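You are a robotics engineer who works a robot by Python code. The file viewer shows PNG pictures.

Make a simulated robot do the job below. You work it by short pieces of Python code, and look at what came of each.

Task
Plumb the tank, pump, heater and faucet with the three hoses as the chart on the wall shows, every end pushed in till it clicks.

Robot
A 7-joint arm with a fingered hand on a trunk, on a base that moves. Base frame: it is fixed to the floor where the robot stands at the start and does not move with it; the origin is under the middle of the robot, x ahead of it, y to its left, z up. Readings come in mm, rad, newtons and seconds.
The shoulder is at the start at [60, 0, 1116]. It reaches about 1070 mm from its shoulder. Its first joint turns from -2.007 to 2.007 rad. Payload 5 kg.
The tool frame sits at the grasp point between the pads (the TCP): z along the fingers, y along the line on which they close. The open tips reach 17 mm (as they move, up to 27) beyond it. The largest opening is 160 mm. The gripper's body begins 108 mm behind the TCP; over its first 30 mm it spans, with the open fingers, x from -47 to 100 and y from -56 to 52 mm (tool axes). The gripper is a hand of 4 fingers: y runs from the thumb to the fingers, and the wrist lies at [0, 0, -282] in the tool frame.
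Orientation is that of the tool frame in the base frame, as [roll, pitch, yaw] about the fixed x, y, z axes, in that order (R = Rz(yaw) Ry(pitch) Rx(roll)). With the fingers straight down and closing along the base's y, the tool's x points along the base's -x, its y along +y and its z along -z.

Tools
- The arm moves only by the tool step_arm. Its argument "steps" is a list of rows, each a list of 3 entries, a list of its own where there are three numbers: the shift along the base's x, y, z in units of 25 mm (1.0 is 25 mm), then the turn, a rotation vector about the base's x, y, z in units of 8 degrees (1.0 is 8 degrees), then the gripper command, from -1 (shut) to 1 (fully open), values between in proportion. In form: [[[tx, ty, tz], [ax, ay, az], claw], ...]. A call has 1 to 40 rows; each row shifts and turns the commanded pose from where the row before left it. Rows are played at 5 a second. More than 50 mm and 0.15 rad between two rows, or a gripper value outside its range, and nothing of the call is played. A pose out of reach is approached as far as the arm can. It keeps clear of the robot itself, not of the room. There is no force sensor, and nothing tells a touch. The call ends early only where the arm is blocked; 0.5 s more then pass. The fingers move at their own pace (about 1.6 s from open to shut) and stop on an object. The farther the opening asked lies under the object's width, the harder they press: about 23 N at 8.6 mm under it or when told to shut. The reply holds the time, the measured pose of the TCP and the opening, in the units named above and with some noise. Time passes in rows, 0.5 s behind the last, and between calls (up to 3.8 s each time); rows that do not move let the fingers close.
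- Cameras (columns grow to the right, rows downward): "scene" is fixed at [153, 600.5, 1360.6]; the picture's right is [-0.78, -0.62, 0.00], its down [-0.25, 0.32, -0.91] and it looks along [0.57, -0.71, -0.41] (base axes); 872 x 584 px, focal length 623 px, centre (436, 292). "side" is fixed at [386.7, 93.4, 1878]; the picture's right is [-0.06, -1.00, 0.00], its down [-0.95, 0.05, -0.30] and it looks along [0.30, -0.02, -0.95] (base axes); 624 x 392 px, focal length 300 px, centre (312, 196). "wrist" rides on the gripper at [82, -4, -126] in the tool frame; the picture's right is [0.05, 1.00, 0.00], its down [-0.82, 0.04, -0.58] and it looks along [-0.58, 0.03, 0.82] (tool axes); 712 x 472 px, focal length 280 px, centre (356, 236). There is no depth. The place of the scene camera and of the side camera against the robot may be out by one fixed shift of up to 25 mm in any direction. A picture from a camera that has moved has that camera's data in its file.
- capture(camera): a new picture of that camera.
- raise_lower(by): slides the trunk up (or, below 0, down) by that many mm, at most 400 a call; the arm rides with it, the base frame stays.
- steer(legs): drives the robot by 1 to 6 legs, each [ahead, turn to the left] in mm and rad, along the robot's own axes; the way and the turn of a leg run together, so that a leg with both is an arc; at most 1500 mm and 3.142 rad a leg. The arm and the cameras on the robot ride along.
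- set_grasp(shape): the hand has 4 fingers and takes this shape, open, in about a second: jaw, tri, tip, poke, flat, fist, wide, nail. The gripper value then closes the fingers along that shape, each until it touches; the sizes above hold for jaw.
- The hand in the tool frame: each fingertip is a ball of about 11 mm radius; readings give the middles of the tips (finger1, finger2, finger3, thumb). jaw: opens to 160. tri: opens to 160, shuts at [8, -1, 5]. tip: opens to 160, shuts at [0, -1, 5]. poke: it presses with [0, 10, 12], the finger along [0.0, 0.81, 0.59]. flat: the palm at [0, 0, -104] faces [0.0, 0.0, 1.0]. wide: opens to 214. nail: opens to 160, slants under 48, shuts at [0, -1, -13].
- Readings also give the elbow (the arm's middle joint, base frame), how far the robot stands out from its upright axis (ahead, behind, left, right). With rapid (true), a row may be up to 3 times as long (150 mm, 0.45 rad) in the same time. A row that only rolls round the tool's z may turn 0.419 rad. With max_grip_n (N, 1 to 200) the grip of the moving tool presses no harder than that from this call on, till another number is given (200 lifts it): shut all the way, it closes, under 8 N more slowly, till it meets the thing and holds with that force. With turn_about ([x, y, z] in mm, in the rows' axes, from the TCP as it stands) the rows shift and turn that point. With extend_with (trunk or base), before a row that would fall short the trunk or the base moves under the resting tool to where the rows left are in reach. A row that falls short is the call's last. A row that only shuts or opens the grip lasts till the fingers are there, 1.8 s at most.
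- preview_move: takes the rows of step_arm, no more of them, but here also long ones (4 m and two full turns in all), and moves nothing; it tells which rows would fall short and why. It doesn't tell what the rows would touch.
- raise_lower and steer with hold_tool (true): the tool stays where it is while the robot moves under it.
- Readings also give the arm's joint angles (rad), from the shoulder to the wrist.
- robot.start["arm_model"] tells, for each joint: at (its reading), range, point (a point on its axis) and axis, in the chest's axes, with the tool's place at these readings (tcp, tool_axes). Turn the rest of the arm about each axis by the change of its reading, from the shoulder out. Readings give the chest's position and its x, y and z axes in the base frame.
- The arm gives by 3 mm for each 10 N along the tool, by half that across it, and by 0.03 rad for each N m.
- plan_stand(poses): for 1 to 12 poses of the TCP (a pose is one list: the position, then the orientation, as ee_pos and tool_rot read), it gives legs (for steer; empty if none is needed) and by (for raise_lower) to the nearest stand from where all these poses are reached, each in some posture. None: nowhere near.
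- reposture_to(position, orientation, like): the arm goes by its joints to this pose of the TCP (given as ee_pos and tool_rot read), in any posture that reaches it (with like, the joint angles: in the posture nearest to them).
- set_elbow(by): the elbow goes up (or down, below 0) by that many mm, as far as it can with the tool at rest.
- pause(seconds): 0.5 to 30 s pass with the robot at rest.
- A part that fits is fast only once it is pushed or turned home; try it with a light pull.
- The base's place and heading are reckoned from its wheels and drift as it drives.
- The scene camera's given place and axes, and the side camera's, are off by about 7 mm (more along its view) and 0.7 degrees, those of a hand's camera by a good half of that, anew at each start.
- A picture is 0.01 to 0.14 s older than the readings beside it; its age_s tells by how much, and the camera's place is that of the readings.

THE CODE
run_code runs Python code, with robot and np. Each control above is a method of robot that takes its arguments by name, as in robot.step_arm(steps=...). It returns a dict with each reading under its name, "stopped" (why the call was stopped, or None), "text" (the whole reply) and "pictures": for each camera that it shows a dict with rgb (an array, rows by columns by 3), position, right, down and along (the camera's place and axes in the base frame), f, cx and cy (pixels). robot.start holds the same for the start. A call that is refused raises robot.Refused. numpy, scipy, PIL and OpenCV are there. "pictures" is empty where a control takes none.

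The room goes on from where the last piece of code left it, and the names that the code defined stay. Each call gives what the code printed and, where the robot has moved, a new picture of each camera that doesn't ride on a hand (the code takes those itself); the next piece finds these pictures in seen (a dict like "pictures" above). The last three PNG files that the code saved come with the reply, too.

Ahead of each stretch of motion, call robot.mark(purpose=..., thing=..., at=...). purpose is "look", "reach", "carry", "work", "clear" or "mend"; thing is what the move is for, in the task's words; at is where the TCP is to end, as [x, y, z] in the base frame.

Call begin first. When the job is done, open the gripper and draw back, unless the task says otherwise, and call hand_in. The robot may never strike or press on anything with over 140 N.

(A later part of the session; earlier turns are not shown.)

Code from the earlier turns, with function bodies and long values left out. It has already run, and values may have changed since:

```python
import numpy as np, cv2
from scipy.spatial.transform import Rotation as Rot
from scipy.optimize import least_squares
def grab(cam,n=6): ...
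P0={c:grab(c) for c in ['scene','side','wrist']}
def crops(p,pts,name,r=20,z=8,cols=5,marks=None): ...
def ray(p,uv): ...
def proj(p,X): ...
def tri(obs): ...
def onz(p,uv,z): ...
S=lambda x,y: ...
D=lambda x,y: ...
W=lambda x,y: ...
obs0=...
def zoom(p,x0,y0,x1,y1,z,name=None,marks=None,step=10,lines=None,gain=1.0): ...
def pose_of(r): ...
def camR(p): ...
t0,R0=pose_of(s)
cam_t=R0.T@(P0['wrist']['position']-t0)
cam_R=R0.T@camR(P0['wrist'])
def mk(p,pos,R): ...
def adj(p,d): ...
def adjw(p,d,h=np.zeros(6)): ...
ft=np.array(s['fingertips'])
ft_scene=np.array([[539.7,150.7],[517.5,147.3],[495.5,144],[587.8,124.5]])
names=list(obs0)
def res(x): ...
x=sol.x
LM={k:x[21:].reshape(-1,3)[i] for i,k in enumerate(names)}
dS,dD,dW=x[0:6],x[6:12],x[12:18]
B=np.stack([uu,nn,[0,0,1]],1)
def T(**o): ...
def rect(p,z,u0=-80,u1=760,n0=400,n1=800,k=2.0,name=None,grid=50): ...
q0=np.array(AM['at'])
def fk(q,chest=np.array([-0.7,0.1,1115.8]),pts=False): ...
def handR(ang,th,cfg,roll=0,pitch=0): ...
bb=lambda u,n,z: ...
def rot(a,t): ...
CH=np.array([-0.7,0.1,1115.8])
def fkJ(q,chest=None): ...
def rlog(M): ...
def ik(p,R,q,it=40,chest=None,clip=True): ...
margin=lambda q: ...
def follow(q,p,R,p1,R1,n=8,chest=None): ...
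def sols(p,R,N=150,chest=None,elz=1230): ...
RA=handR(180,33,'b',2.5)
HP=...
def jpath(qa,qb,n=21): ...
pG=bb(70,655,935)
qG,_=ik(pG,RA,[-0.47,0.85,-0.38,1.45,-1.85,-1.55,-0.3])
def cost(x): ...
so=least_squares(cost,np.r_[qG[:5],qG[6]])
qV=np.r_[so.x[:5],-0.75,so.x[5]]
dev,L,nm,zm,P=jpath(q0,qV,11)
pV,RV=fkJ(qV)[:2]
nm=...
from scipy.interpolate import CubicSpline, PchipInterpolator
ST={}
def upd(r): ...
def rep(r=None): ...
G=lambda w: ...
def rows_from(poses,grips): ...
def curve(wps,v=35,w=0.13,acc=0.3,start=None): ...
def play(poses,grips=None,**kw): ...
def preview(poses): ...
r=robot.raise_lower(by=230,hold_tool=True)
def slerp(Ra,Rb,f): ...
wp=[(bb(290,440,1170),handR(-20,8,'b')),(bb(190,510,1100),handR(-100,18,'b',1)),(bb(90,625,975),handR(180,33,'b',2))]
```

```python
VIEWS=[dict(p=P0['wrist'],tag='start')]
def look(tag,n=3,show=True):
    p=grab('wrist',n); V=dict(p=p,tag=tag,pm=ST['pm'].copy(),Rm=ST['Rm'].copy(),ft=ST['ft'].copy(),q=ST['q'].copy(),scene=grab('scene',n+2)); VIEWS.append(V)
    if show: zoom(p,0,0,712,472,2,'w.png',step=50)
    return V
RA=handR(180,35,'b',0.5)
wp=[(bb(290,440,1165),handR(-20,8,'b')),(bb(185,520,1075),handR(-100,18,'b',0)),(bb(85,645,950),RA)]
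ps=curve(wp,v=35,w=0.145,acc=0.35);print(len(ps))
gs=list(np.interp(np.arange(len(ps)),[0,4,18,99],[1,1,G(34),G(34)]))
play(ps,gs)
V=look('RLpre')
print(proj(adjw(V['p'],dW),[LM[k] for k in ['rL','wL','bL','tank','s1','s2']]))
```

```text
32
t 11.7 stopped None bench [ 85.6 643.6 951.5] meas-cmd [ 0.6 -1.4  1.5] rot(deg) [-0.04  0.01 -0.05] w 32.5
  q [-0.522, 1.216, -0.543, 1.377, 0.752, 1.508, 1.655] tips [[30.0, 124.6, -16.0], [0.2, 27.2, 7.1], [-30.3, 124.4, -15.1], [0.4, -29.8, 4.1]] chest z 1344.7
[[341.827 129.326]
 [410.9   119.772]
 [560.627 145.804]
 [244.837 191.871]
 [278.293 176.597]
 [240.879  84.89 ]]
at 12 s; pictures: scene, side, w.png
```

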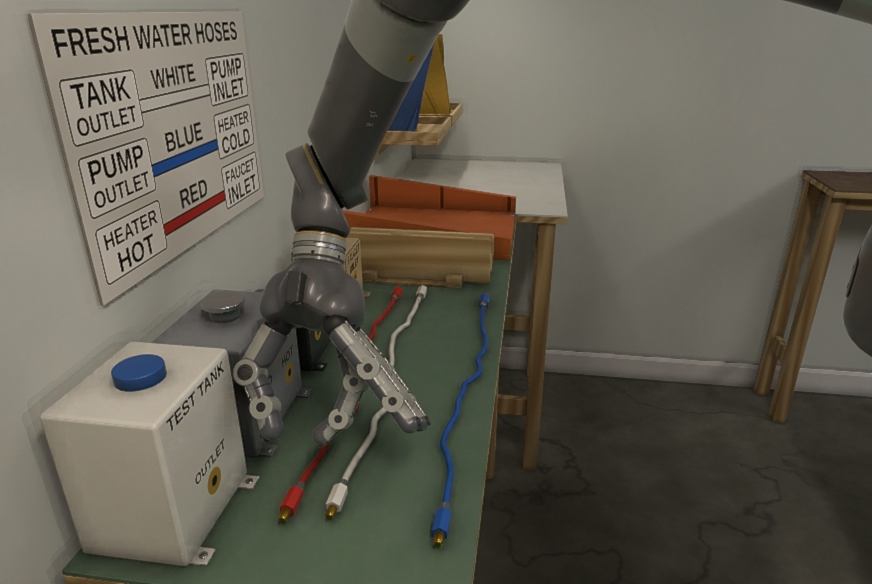

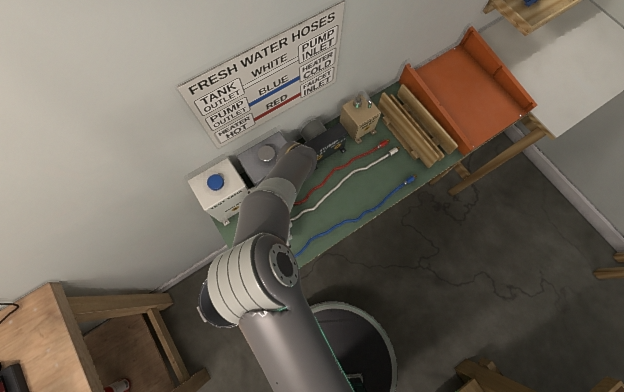

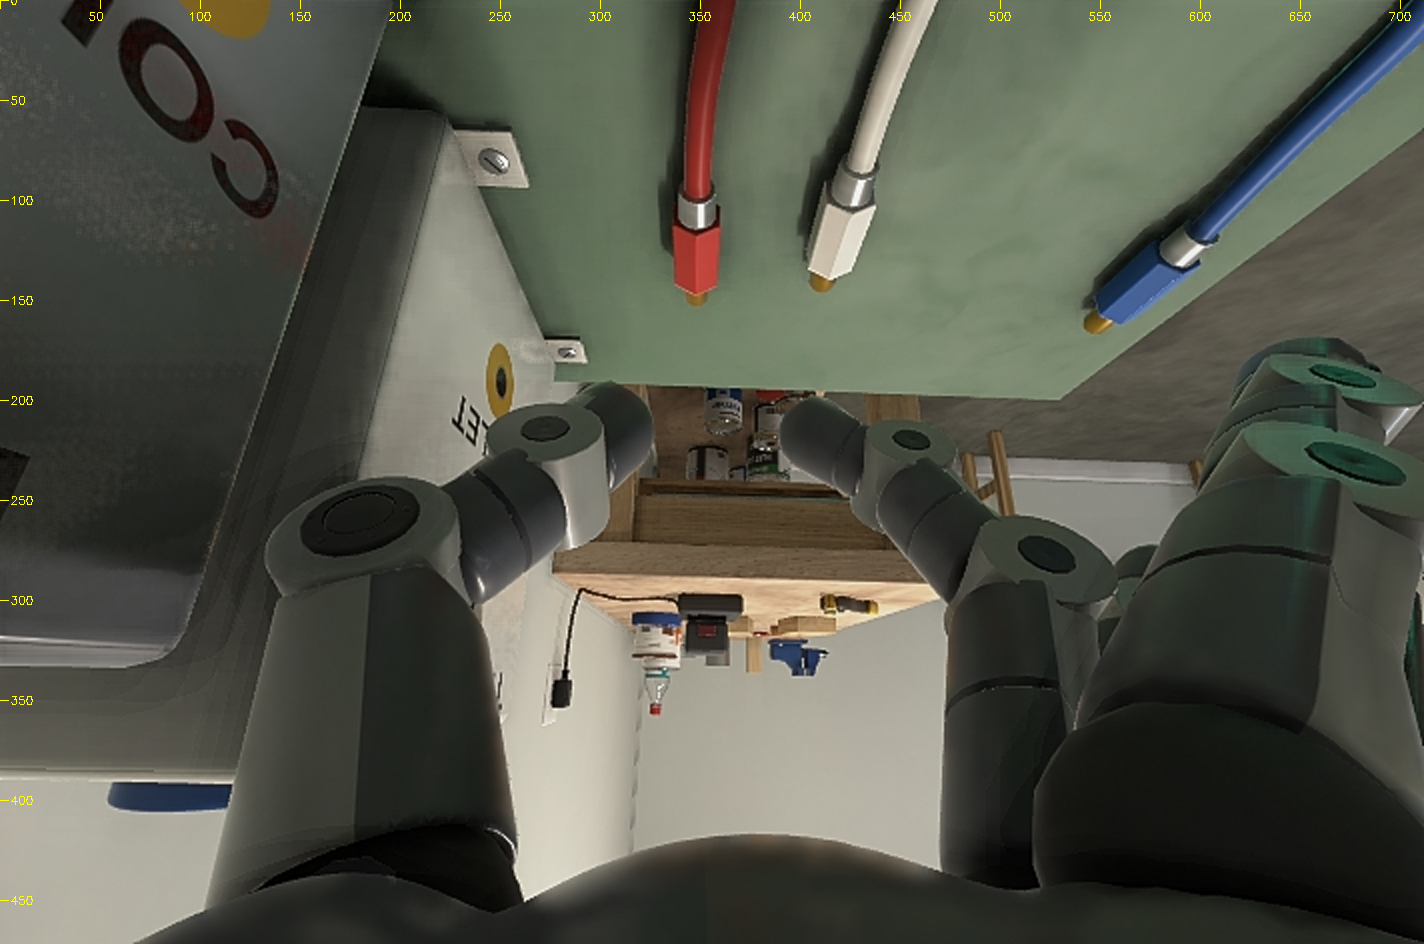

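```python
zoom(V['p'],120,50,460,320,5,'a.png',step=20,gain=1.2)
zoom(V['scene'],220,280,440,460,7,'b.png',gain=1.5)
crops(V['p'],[(250,191),(284,176),(247,80),(348,130),(418,120),(570,143)],'c.png',r=32,z=7,cols=3)
```

```text
at 12 s; pictures: a.png, b.png, c.png
```

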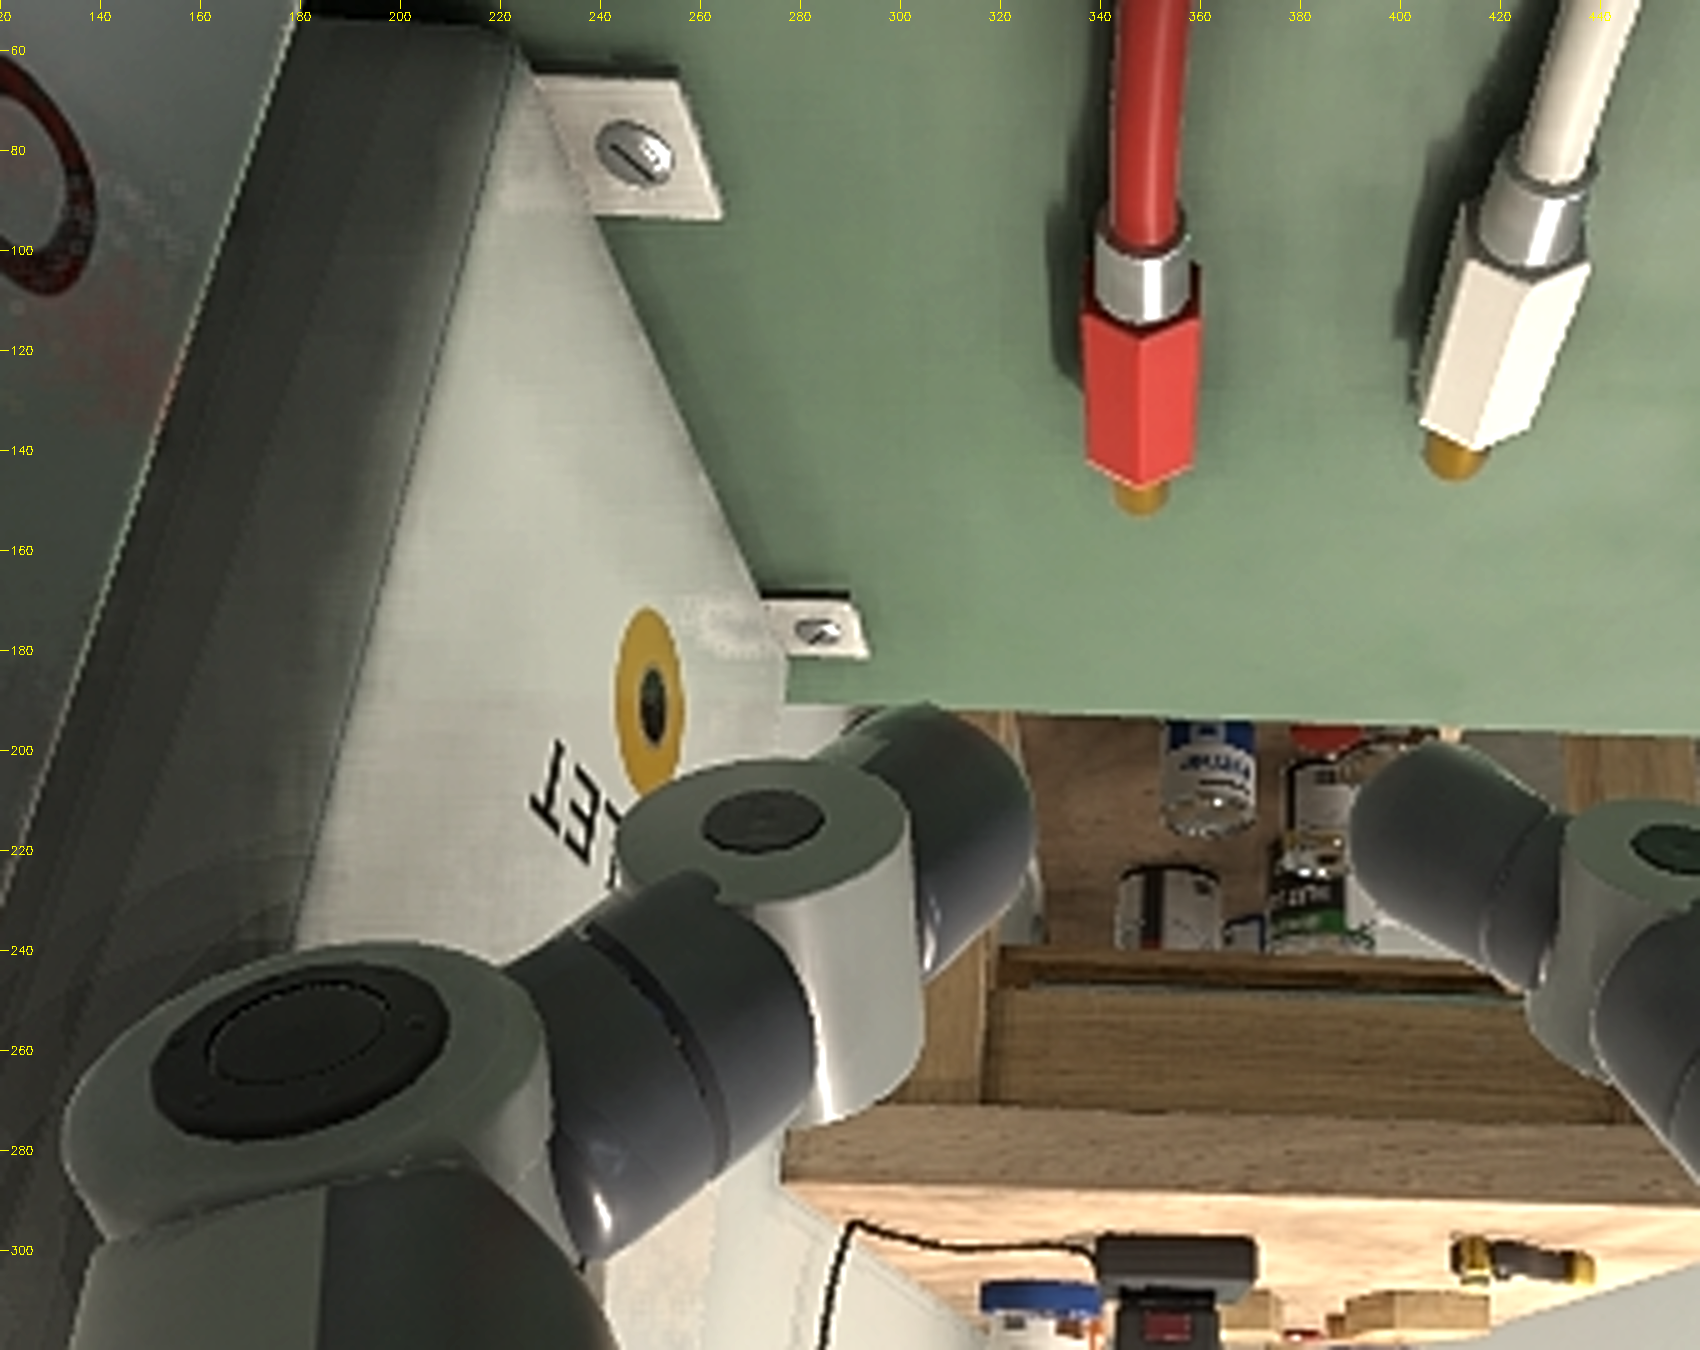

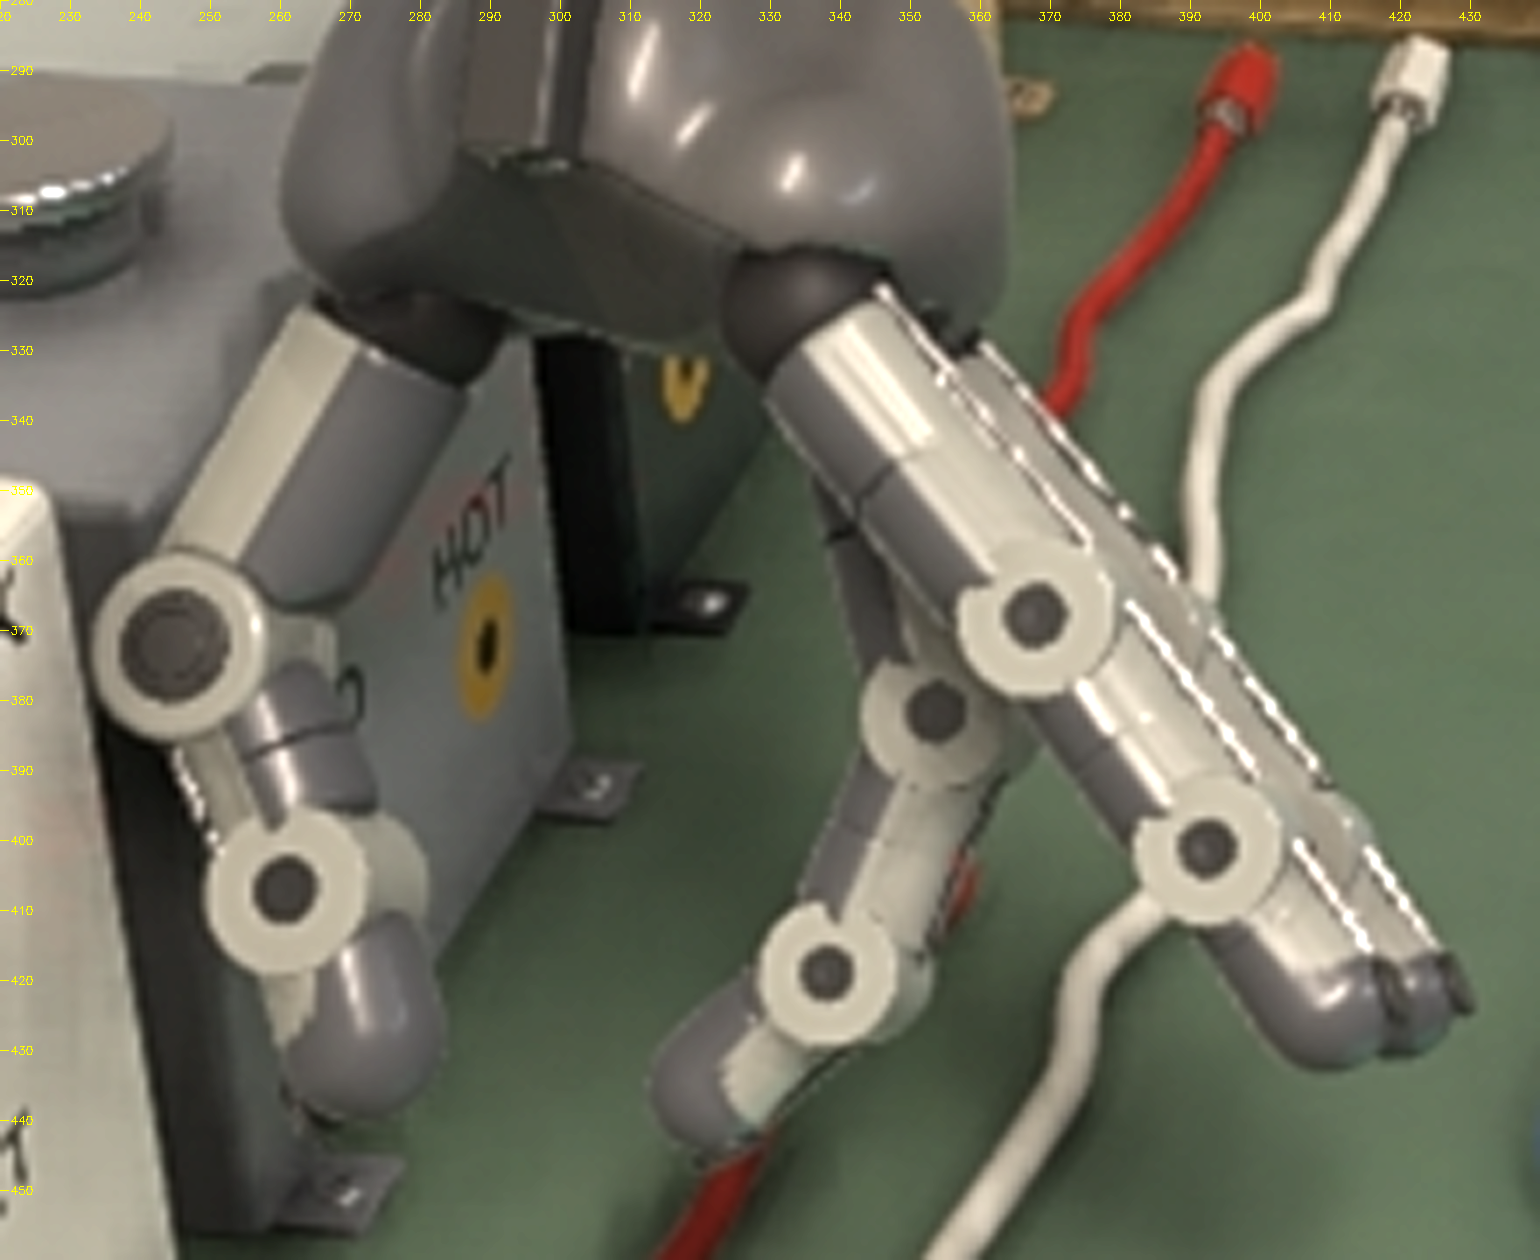

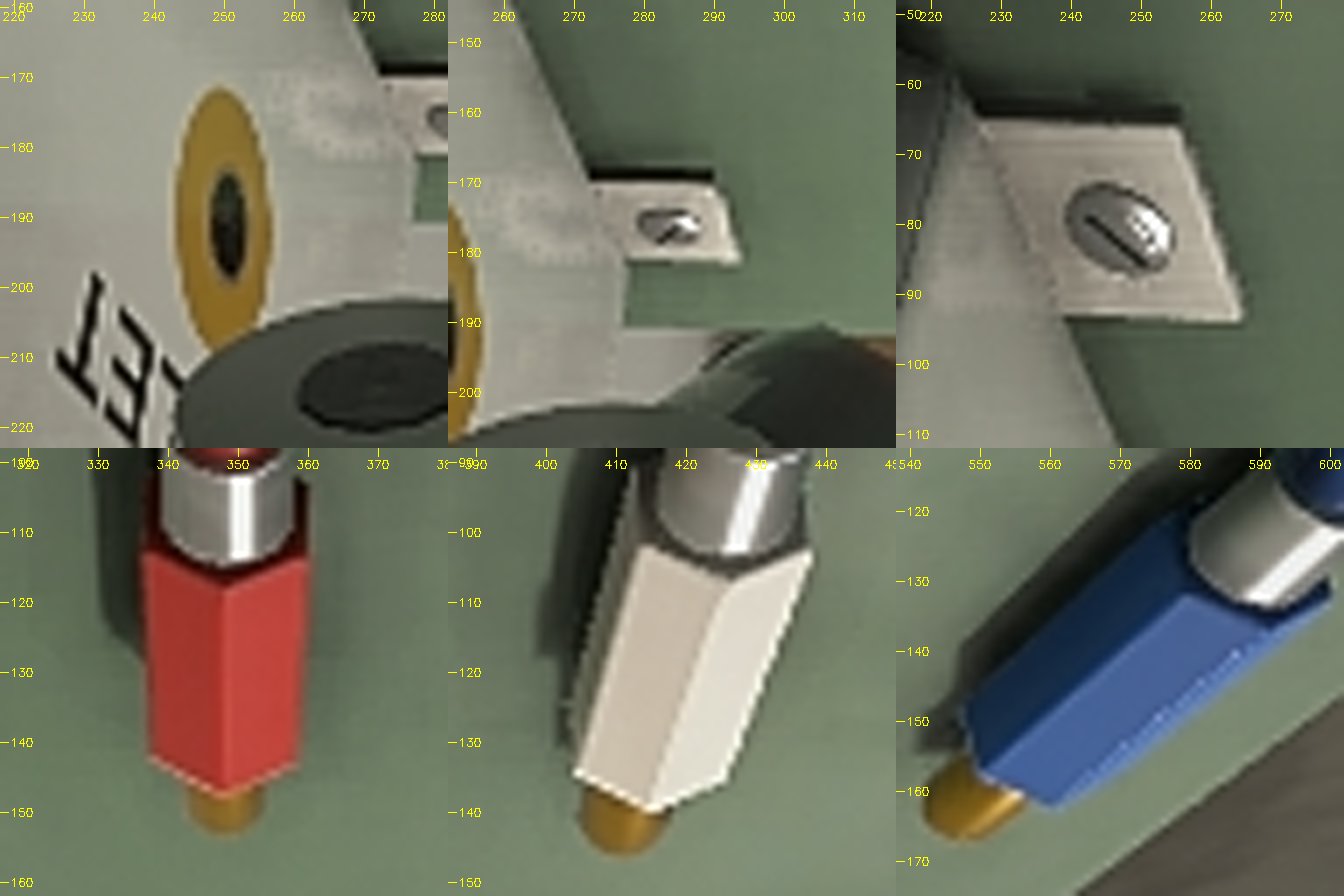

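```python
print('mount check',ST['Rm'].T@(V['p']['position']-ST['pm']), np.degrees(rlog(ST['Rm'].T@camR(V['p'])@cam_R.T)))
# observations: (camera key, landmark, uv, sigma); camera key 'scene','side' or view index
OBS=[]
for k,o in obs0.items():
    for c,uv in o.items():
        if k in('bL','wL','rL'): continue
        OBS.append((0 if c=='wrist' else c,k,np.array(uv,float),0.3 if k in names[:6] else 0.6 if k[0]=='s' else 1.0))
def ob(c,d,sg=0.4):
    for k,uv in d.items(): OBS.append((c,k,np.array(uv,float),sg))
ob(1,dict(tank=(250.4,191.4),s1=(283.5,176.3),s2=(247,80.6),t2b=(255.5,65.8),t2a=(264.5,94),t1b=(289.8,169.8),t1a=(293.8,181.7)),0.5)
ob('scene',dict(t1b=(215.3,549),t1a=(207,564.7),t2b=(258.3,476),t2a=(252,488.3)),0.5)
ob(0,dict(t1a=(648.5,161),t1b=(635.5,166.5)),0.6)
ob(1,dict(corner=(530,199.5)),1);ob('side',dict(corner=D(440,1182)),0.7)
# plug vertices: (camera, plug, end 0 rear/1 front, vertex index (0 top, +1 to the plug's left, -1 right), uv)
POBS=[(1,'rL',0,0,(348.0,117.7)),(1,'rL',0,-1,(336.4,112.8)),(1,'rL',0,1,(360,113.2)),(1,'rL',1,0,(348.2,147.7)),(1,'rL',1,-1,(337.5,142.3)),(1,'rL',1,1,(358.6,143)),
(1,'wL',0,0,(426.5,106.6)),(1,'wL',0,-1,(413.5,102)),(1,'wL',0,1,(438,102.7)),(1,'wL',1,0,(415,140)),(1,'wL',1,-1,(404,134.7)),(1,'wL',1,1,(425.6,135.2)),
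(1,'bL',0,0,(592.5,135.6)),(1,'bL',0,-1,(579,131.3)),(1,'bL',1,0,(560.5,162.6)),(1,'bL',1,-1,(550.2,157.2)),
('scene','wL',1,0,(331.7,501.8)),('scene','wL',1,-1,(325.7,503.3)),('scene','wL',1,1,(339.6,505)),('scene','wL',1,2,(340.8,511.4)),('scene','wL',0,0,(340.3,482.5)),('scene','wL',0,-1,(333.7,485.2)),('scene','wL',0,1,(347.3,486.3)),
('scene','rL',1,0,(285.2,504.7)),('scene','rL',1,-1,(279.6,506.7)),('scene','rL',1,1,(293,508.1)),('scene','rL',0,0,(296,485.4)),('scene','rL',0,-1,(289.3,488.4)),('scene','rL',0,1,(303,489.3)),
('scene','bL',1,0,(439,528.2)),('scene','bL',1,1,(447.4,531.6)),('scene','bL',1,-1,(432,529.5)),
(0,'bL',1,0,(611.2,47.7)),(0,'bL',0,0,(587.3,58.7)),(0,'bL',1,1,(609.8,42.2)),(0,'bL',0,1,(585.3,53.3)),(0,'rL',1,1,(604.5,152)),(0,'rL',0,1,(584,159.3))]
def plugR(hd,pt,rl):
    a=np.array([np.cos(hd)*np.cos(pt),np.sin(hd)*np.cos(pt),np.sin(pt)]);l=np.array([-np.sin(hd),np.cos(hd),0]);up=np.cross(a,l)
    return B@np.stack([a,l,up],1)@rot(np.array([1.,0,0]),rl)
def vert(c,R,e,i,L,r): return c+R@np.array([(e-0.5)*L,r*np.sin(i*np.pi/3),r*np.cos(i*np.pi/3)])
# finger joint caps: name, scene uv (x=-h), wrist uv (x=+h), view 1
JOBS=[('tk',(245.2,372.7),(180,259.5)),('td',(260.9,406.9),(272.6,214.2)),('fk',(353.9,382),(523,277)),('fd',(338.2,419),(455.5,219.6))]
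TOBS=[(0,'scene',ft[i],ft_scene[i],1.0) for i in range(4)]+[(1,'wrist',VIEWS[1]['ft'][1],(409,217.5),1.2),(1,'wrist',VIEWS[1]['ft'][3],(305,213.5),1.2),(1,'scene',VIEWS[1]['ft'][1],(322.5,435),0.8),(1,'scene',VIEWS[1]['ft'][3],(272,428.5),0.8),(1,'scene',VIEWS[1]['ft'][2],(409,423.8),0.8)]
def handpose(p):
    R=camR(p)@cam_R.T;return p['position']-R@cam_t,R
PAR=dict(dS=dS.copy(),dD=dD.copy(),dW=dW.copy(),sh=x[18:21].copy(),dim=np.array([32,9.4]))
for k in names:
    if k not in('bL','wL','rL'): PAR[k]=LM[k].copy()
for k in ['rL','wL','bL']: PAR[k]=np.r_[LM[k],np.pi,0,0]
for k,v in dict(t1a=(-35,710,855),t1b=(-15,710,855),t2a=(73,710,855),t2b=(93,710,855),corner=(-57,446,853)).items(): PAR[k]=bb(*v)
for k,v in dict(tk=(16,-60,-50),td=(15,-40,-20),fk=(14,60,-50),fd=(14,40,-15)).items(): PAR[k]=np.array(v,float)
PORTS=names[:6]
def cams(Pr):
    cs=dict(scene=adj(P0['scene'],Pr['dS']),side=adj(P0['side'],Pr['dD']))
    for i,Vw in enumerate(VIEWS):
        if 'h%d'%i in Pr: cs[i]=adjw(Vw['p'],Pr['dW'],Pr['h%d'%i])
    return cs
def toolpt(Pr,i,X):
    t,R=handpose(VIEWS[i]['p']);h=Pr['h%d'%i];return t+h[:3]+Rot.from_rotvec(h[3:]).as_matrix()@R@np.asarray(X,float)
def resid(Pr,verbose=False):
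    cs=cams(Pr)
    r=[(Pr['dS'][:3]-Pr['sh'])/5,(Pr['dD'][:3]-Pr['sh'])/5,Pr['sh']/12,Pr['dS'][3:]/0.008,Pr['dD'][3:]/0.008,Pr['dW'][:3]/2.5,Pr['dW'][3:]/0.005]
    for k in Pr:
        if k[0]=='h' and k[1:].isdigit(): r+= [Pr[k][:3]/0.5,Pr[k][3:]/0.002]
    def add(lbl,e,sg):
        r.append(e/sg)
        if verbose and np.abs(e/sg).max()>2.5: print('  big',lbl,e.round(2))
    for c,k,uv,sg in OBS: add((c,k),proj(cs[c],Pr[k])-uv,sg)
    for c,k,e,i,uv in POBS: add((c,k,e,i),proj(cs[c],vert(Pr[k][:3],plugR(*Pr[k][3:]),e,i,*Pr['dim']))-uv,0.5)
    for k,us,uw in JOBS:
        add((k,'s'),proj(cs['scene'],toolpt(Pr,1,Pr[k]*[-1,1,1]))-us,0.4);add((k,'w'),proj(cs[1],toolpt(Pr,1,Pr[k]))-uw,1.0)
    for i,c,X,uv,sg in TOBS: add((i,c,'tip'),proj(cs[i if c=='wrist' else c],toolpt(Pr,i,X))-uv,sg)
    X=np.array([Pr[k] for k in PORTS]);r.append((X[:,2]-X[:,2].mean())/0.2)
    Xb=X@B;r.append((Xb[:,1]-np.polyval(np.polyfit(Xb[:,0],Xb[:,1],1),Xb[:,0]))/0.2)
    X=np.array([Pr['s%d'%i] for i in range(1,9)]);r.append((X[:,2]-X[:,2].mean())/0.5)
    return np.concatenate(r)
def solveBA():
    global dW,dS,dD,CS
    for c in set([o[0] for o in OBS]+[o[0] for o in TOBS]):
        if isinstance(c,int) and 'h%d'%c not in PAR: PAR['h%d'%c]=np.zeros(6)
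    ks=list(PAR);ix=np.r_[0,np.cumsum([len(PAR[k]) for k in ks])]
    un=lambda x:{k:x[ix[i]:ix[i+1]] for i,k in enumerate(ks)}
    so=least_squares(lambda x:resid(un(x)),np.concatenate([PAR[k] for k in ks]),x_scale='jac',loss='soft_l1',f_scale=2,max_nfev=25)
    PAR.update(un(so.x));SD=un(np.sqrt(np.diag(np.linalg.pinv(so.jac.T@so.jac))));resid(PAR,True)
    dW,dS,dD=PAR['dW'],PAR['dS'],PAR['dD'];CS=cams(PAR);print('cost',so.cost,len(so.fun)-len(so.x));return SD
SD=solveBA()
for k in PAR:
    v=PAR[k]
    if k in PORTS or k in('s1','s2','t1a','t1b','t2a','t2b','corner','bR','wR','rR'): print(k,B.T@v,SD[k])
    elif k in('rL','wL','bL'): print(k,B.T@v[:3],np.degrees(v[3:]),SD[k][:3])
    elif k[0]!='s': print(k,v,SD[k])
```

```text
mount check [  81.766   -4.09  -123.62 ] [-0.045 -0.063  0.13 ]
cost 38.402623414720935 156
dS [-10.703 -18.747  -3.874   0.005   0.002   0.005] [2.134 1.773 1.471 0.002 0.002 0.003]
dD [-13.887  -8.899  -1.747   0.005   0.002  -0.002] [4.964 5.471 3.317 0.005 0.005 0.003]
dW [-0.901  4.025  2.248  0.005 -0.002 -0.002] [0.549 0.562 0.626 0.003 0.002 0.002]
dim [29.44   8.836] [0.238 0.107]
tank [ 35.174 721.486 909.478] [0.741 0.844 0.802]
cold [170.532 721.756 909.372] [0.839 0.887 0.834]
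hot [250.407 721.919 909.384] [0.851 0.866 0.829]
pin [370.374 722.075 909.374] [1.07  0.966 0.835]
pout [450.191 722.261 909.42 ] [1.266 1.06  0.838]
fau [580.292 722.463 909.429] [1.643 1.26  0.842]
s1 [-18.63  713.539 862.901] [0.844 0.981 0.936]
s2 [ 89.147 713.723 862.812] [0.731 0.879 0.937]
bR [606.632 485.881 871.632] [2.988 2.701 3.066]
wR [624.613 606.549 870.077] [3.218 2.495 2.967]
rR [613.867 651.68  870.95 ] [3.299 2.433 2.919]
rL [ 61.586 651.44  867.436] [180.397   0.723  -0.294] [0.645 0.72  0.791]
wL [ 73.537 603.941 867.595] [180.419   0.531   0.074] [0.628 0.655 0.762]
bL [ 54.467 484.744 866.929] [179.298   1.744  -1.782] [0.692 0.642 0.777]
t1a [-28.513 704.796 862.452] [0.858 0.96  0.961]
t1b [ -8.728 705.773 861.892] [0.819 0.938 0.951]
t2a [ 79.211 705.832 862.356] [0.728 0.867 0.937]
t2b [ 99.158 705.884 862.486] [0.721 0.875 0.965]
corner [-52.265 446.601 858.945] [2.492 1.58  1.936]
tk [ 13.932 -62.29  -52.153] [0.771 0.657 0.65 ]
td [ 12.702 -39.881 -17.541] [0.724 0.569 0.654]
fk [ 11.6    58.03  -51.043] [0.651 0.477 0.553]
fd [ 10.907  45.093 -11.81 ] [0.676 0.473 0.598]
h0 [-0.091 -0.105  0.172 -0.     0.001 -0.   ] [0.483 0.486 0.478 0.002 0.002 0.002]
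h1 [ 0.109  0.125 -0.168 -0.    -0.     0.   ] [0.484 0.487 0.478 0.002 0.002 0.002]
at 12 s; pictures: none, as the robot has not moved
```

```python
r=robot.pause(seconds=0.5);upd(r);rep()
p=robot.capture(camera='wrist')['pictures']['wrist']
print(p['position'],V['p']['position'])
print('mount',ST['Rm'].T@(p['position']-ST['pm']), np.degrees(rlog(ST['Rm'].T@camR(p)@cam_R.T)))
print(r['text'])
print('fk',fkJ(ST['q'],ST['chest'])[0],ST['pm'],ST['p'])
a=p['rgb'].astype(np.float32).mean(2);b=V['p']['rgb'].astype(np.float32).mean(2)
print(cv2.phaseCorrelate(a[20:180,200:520],b[20:180,200:520]))
```

```text
t 12.2 stopped None bench [ 86.9 644.6 950.6] meas-cmd [ 1.9 -0.4  0.6] rot(deg) [ 0.05  0.01 -0.06] w 32.5
  q [-0.522, 1.215, -0.543, 1.379, 0.754, 1.508, 1.653] tips [[30.0, 124.6, -16.0], [0.2, 27.2, 7.1], [-30.3, 124.4, -15.1], [0.4, -29.8, 4.1]] chest z 1344.8
[ 673.1  130.  1006.7] [ 673.   130.3 1005.8]
mount [  79.957   -3.121 -124.53 ] [ 0.002 -0.023  0.008]
time_s: 12.2
ee_pos: [601.7, 246.9, 950.6]
tool_rot: [3.132, 0.611, -1.054]
gripper_width: 32.5
shape: tip
fingertips: [[30.0, 124.6, -16.0], [0.2, 27.2, 7.1], [-30.3, 124.4, -15.1], [0.4, -29.8, 4.1]]
joint angles: [-0.522, 1.215, -0.543, 1.379, 0.754, 1.508, 1.653]
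elbow: [394.7, 168.7, 1446.2]
trunk travel left (down, up): [-955.0, 35.0]
robot x, y, heading: [-1.3, 1.2, 0.001]
stands out: [752.0, 302.0, 345.0, 345.0]
chest position: [0.2, -0.7, 1344.8]
chest axes: [[1.0, 0.0, -0.0001], [0.0, 1.0, -0.0002], [0.0001, 0.0002, 1.0]]
fk [600.902 247.944 953.364] [601.7 246.9 950.6] [601.148 248.738 950.   ]
((-0.029016286982766815, 0.24163982627764824), 0.9656932109594345)
at 12 s; pictures: scene, side
```

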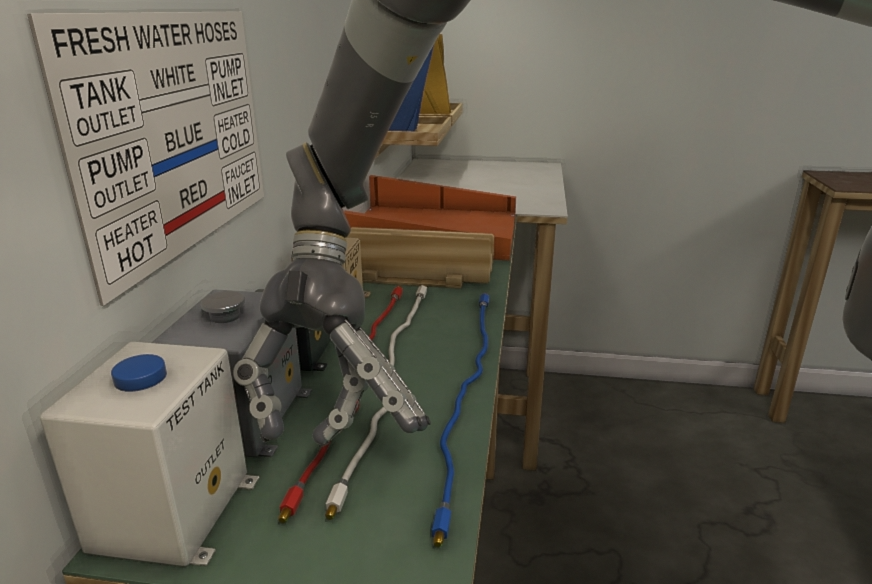

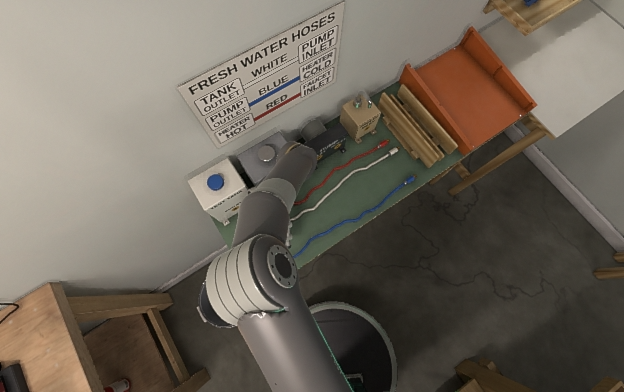

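```python
cam_t=np.array([82,-4,-125.5])
def fuse(p,pm,Rm):
    t,R=handpose(p);t=(t+pm)/2;R=slerp(R,Rm,0.5)
    return mk(p,t+R@cam_t,R@cam_R)
VIEWS[0]['p']=fuse(P0['wrist'],t0,R0)
pa=fuse(VIEWS[1]['p'],VIEWS[1]['pm'],VIEWS[1]['Rm']);pb=fuse(p,ST['pm'],ST['Rm'])
VIEWS[1]['p']=mk(pa,(pa['position']+pb['position'])/2,slerp(camR(pa),camR(pb),0.5));VIEWS[1]['cmd']=(ST['p'].copy(),ST['R'].copy())
MOUNT=[]
def look(tag,n=3,show=True):
    p=grab('wrist',n);MOUNT.append(ST['Rm'].T@(p['position']-ST['pm']))
    V=dict(p=fuse(p,ST['pm'],ST['Rm']),tag=tag,pm=ST['pm'].copy(),Rm=ST['Rm'].copy(),ft=ST['ft'].copy(),q=ST['q'].copy(),scene=grab('scene',n+2),cmd=(ST['p'].copy(),ST['R'].copy())); VIEWS.append(V)
    t,R=handpose(V['p']);print('view',len(VIEWS)-1,'fused-cmd',(B.T@(t-ST['p'])).round(2),np.degrees(B.T@rlog(R@ST['R'].T)).round(2))
    if show: zoom(p,0,0,712,472,2,'w.png',step=50)
    return V
SD=solveBA()
print(PAR['dW'],PAR['dim'],[ (k,(B.T@PAR[k][:3]).round(1)) for k in ['tank','rL','wL','t2b','corner']])
OFF=toolpt(PAR,1,[0,0,0])-ST['p'];print('off',B.T@OFF)
PINCH=np.array([0.3,0,5.4])
tcp_for=lambda X,R:X-R@PINCH
RA=handR(180,35,'b',0)
rl=B.T@PAR['rL'][:3];ZT=rl[2]-8.8
tgt=tcp_for(bb(rl[0]+7.5+13,rl[1]-2,ZT+13+22),RA)-OFF
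ps=curve([(tgt,RA)],v=16,acc=0.4)
play(ps,G(25.5))
V=look('RLhover')
zoom(V['scene'],220,380,440,540,6,'b.png',gain=1.5)
```

```text
cost 37.55641715496438 156
[-1.462  2.818  2.248  0.003 -0.004 -0.001] [29.461  8.841] [('tank', array([ 36.5, 722.5, 909.3])), ('rL', array([ 62.8, 652.4, 867.1])), ('wL', array([ 74.6, 604.9, 867.2])), ('t2b', array([100.5, 706.8, 862.2])), ('corner', array([-51.5, 447.7, 858.4]))]
off [ 0.211 -1.047  0.702]
t 13.6 stopped None bench [ 87.1 650.7 899.8] meas-cmd [ 1.1 -0.8  2.6] rot(deg) [-0.03  0.18  0.05] w 24.4
  q [-0.489, 1.33, -0.513, 1.281, 0.801, 1.47, 1.655] tips [[30.4, 120.6, -12.4], [-0.3, 22.8, 5.9], [-29.6, 122.7, -14.0], [0.0, -25.1, 4.6]] chest z 1344.8
view 2 fused-cmd [ 1.11 -1.24  1.81] [-0.03  0.2   0.03]
at 14 s; pictures: scene, side, w.png, b.png
```

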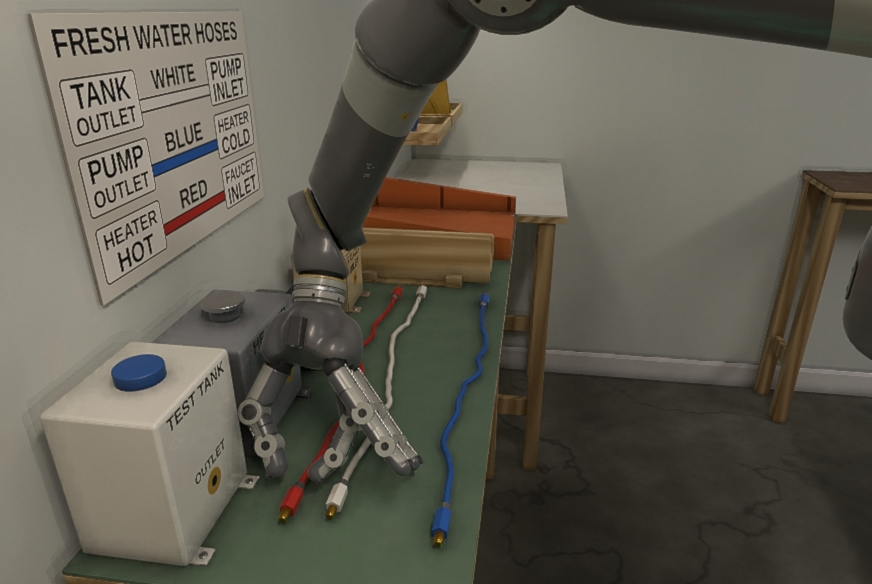

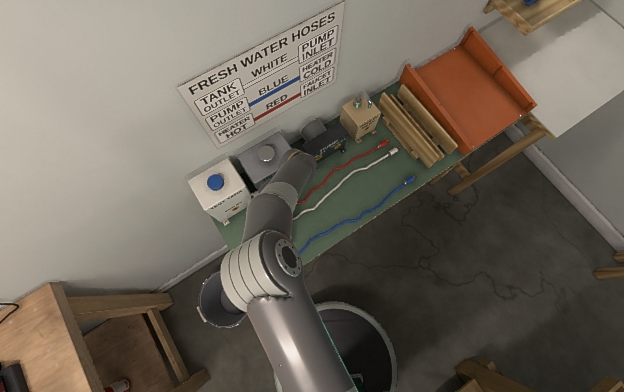

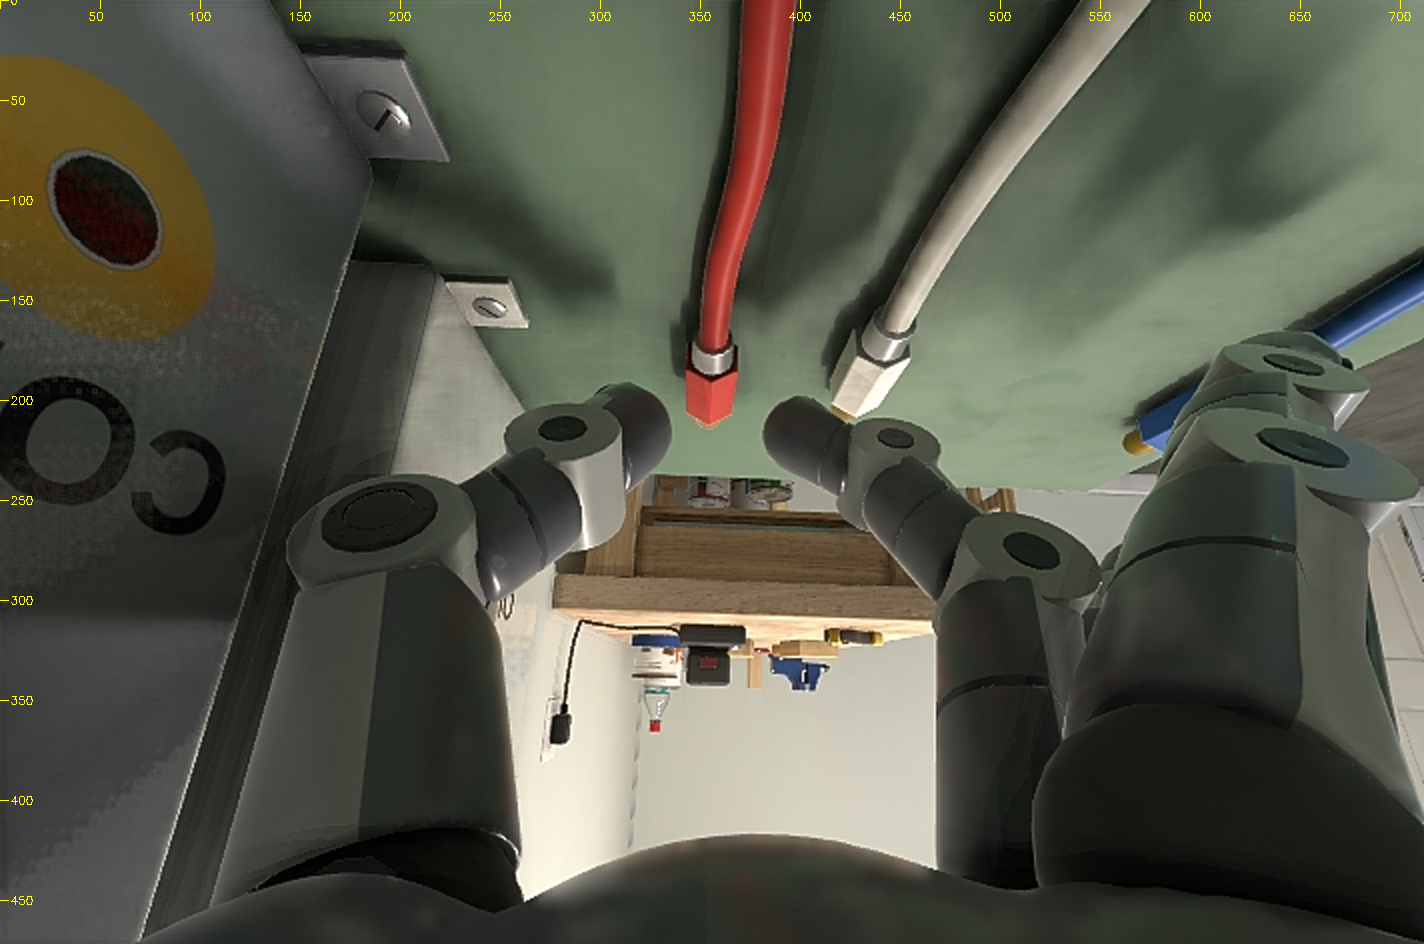

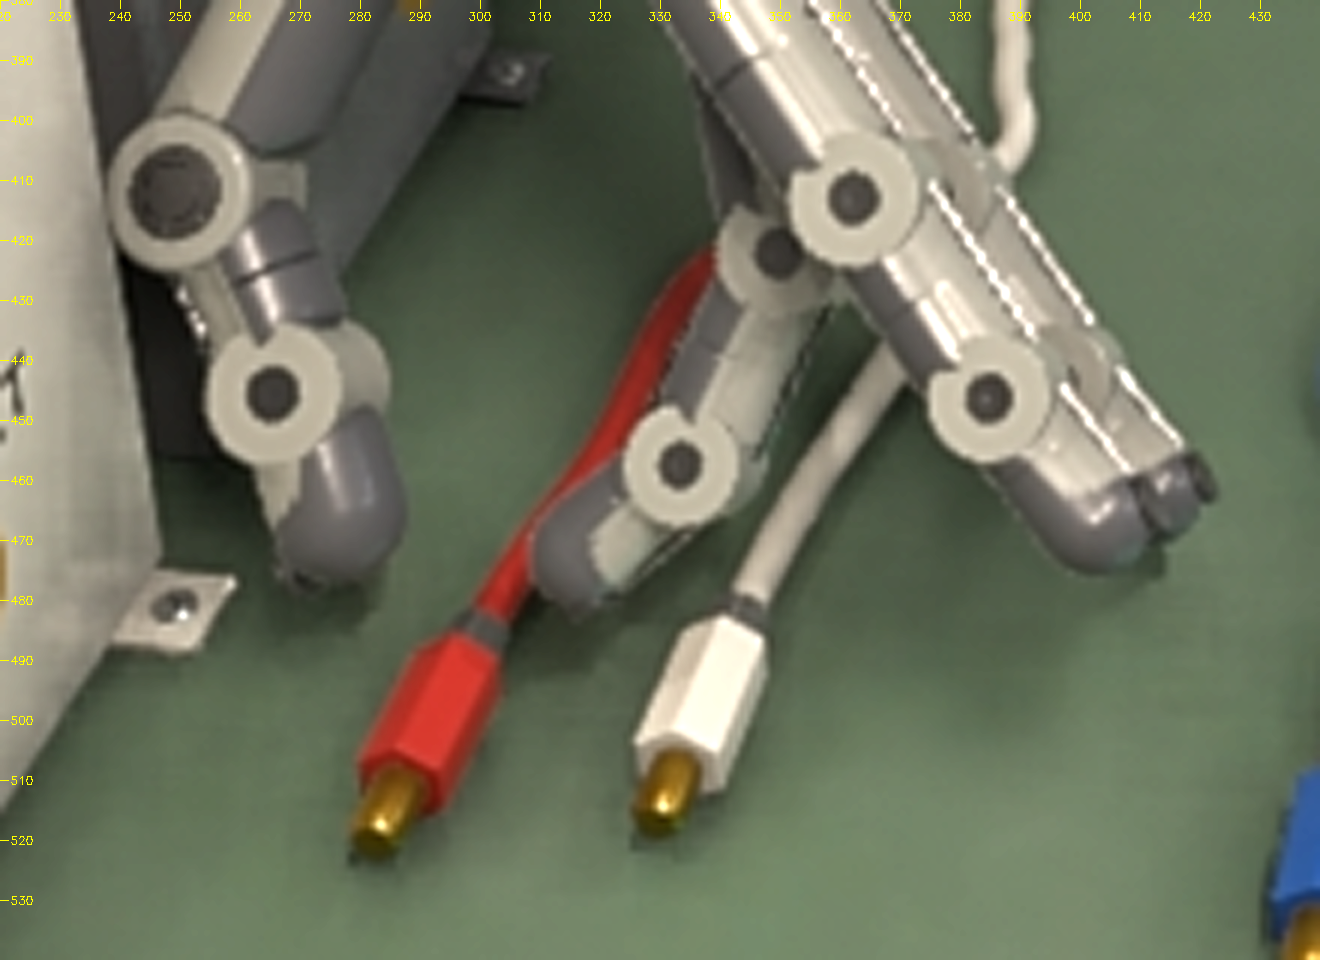

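```python
def plug_lines(c,R,L=None,r=None,stem=14,sr=4.3):
    L=L or PAR['dim'][0];r=r or PAR['dim'][1]
    Ls=[np.array([vert(c,R,e,i,L,r) for i in range(7)]) for e in (0,1)]+[np.array([vert(c,R,e,i,L,r) for e in (0,1)]) for i in range(6)]
    Ls.append(np.array([c+R@[L/2,0,0],c+R@[L/2+stem,0,0]]))
    return Ls
c2=adjw(V['p'],dW)
pts=proj(c2,[PAR[k] for k in ['s3','s2','t2a','t2b','cold']]);print(pts)
crops(V['p'],[(192,57),(244,152),(356,192),(437,185),(315,213),(402,217)],'c.png',r=32,z=7,cols=3,marks=pts)
zoom(V['p'],0,15,125,180,7,'a.png',marks=pts,gain=1.5)
```

```text
[[193.749  54.918]
 [245.561 153.015]
 [264.798 163.447]
 [254.502 141.433]
 [ 54.432 102.138]]
at 14 s; pictures: c.png, a.png
```

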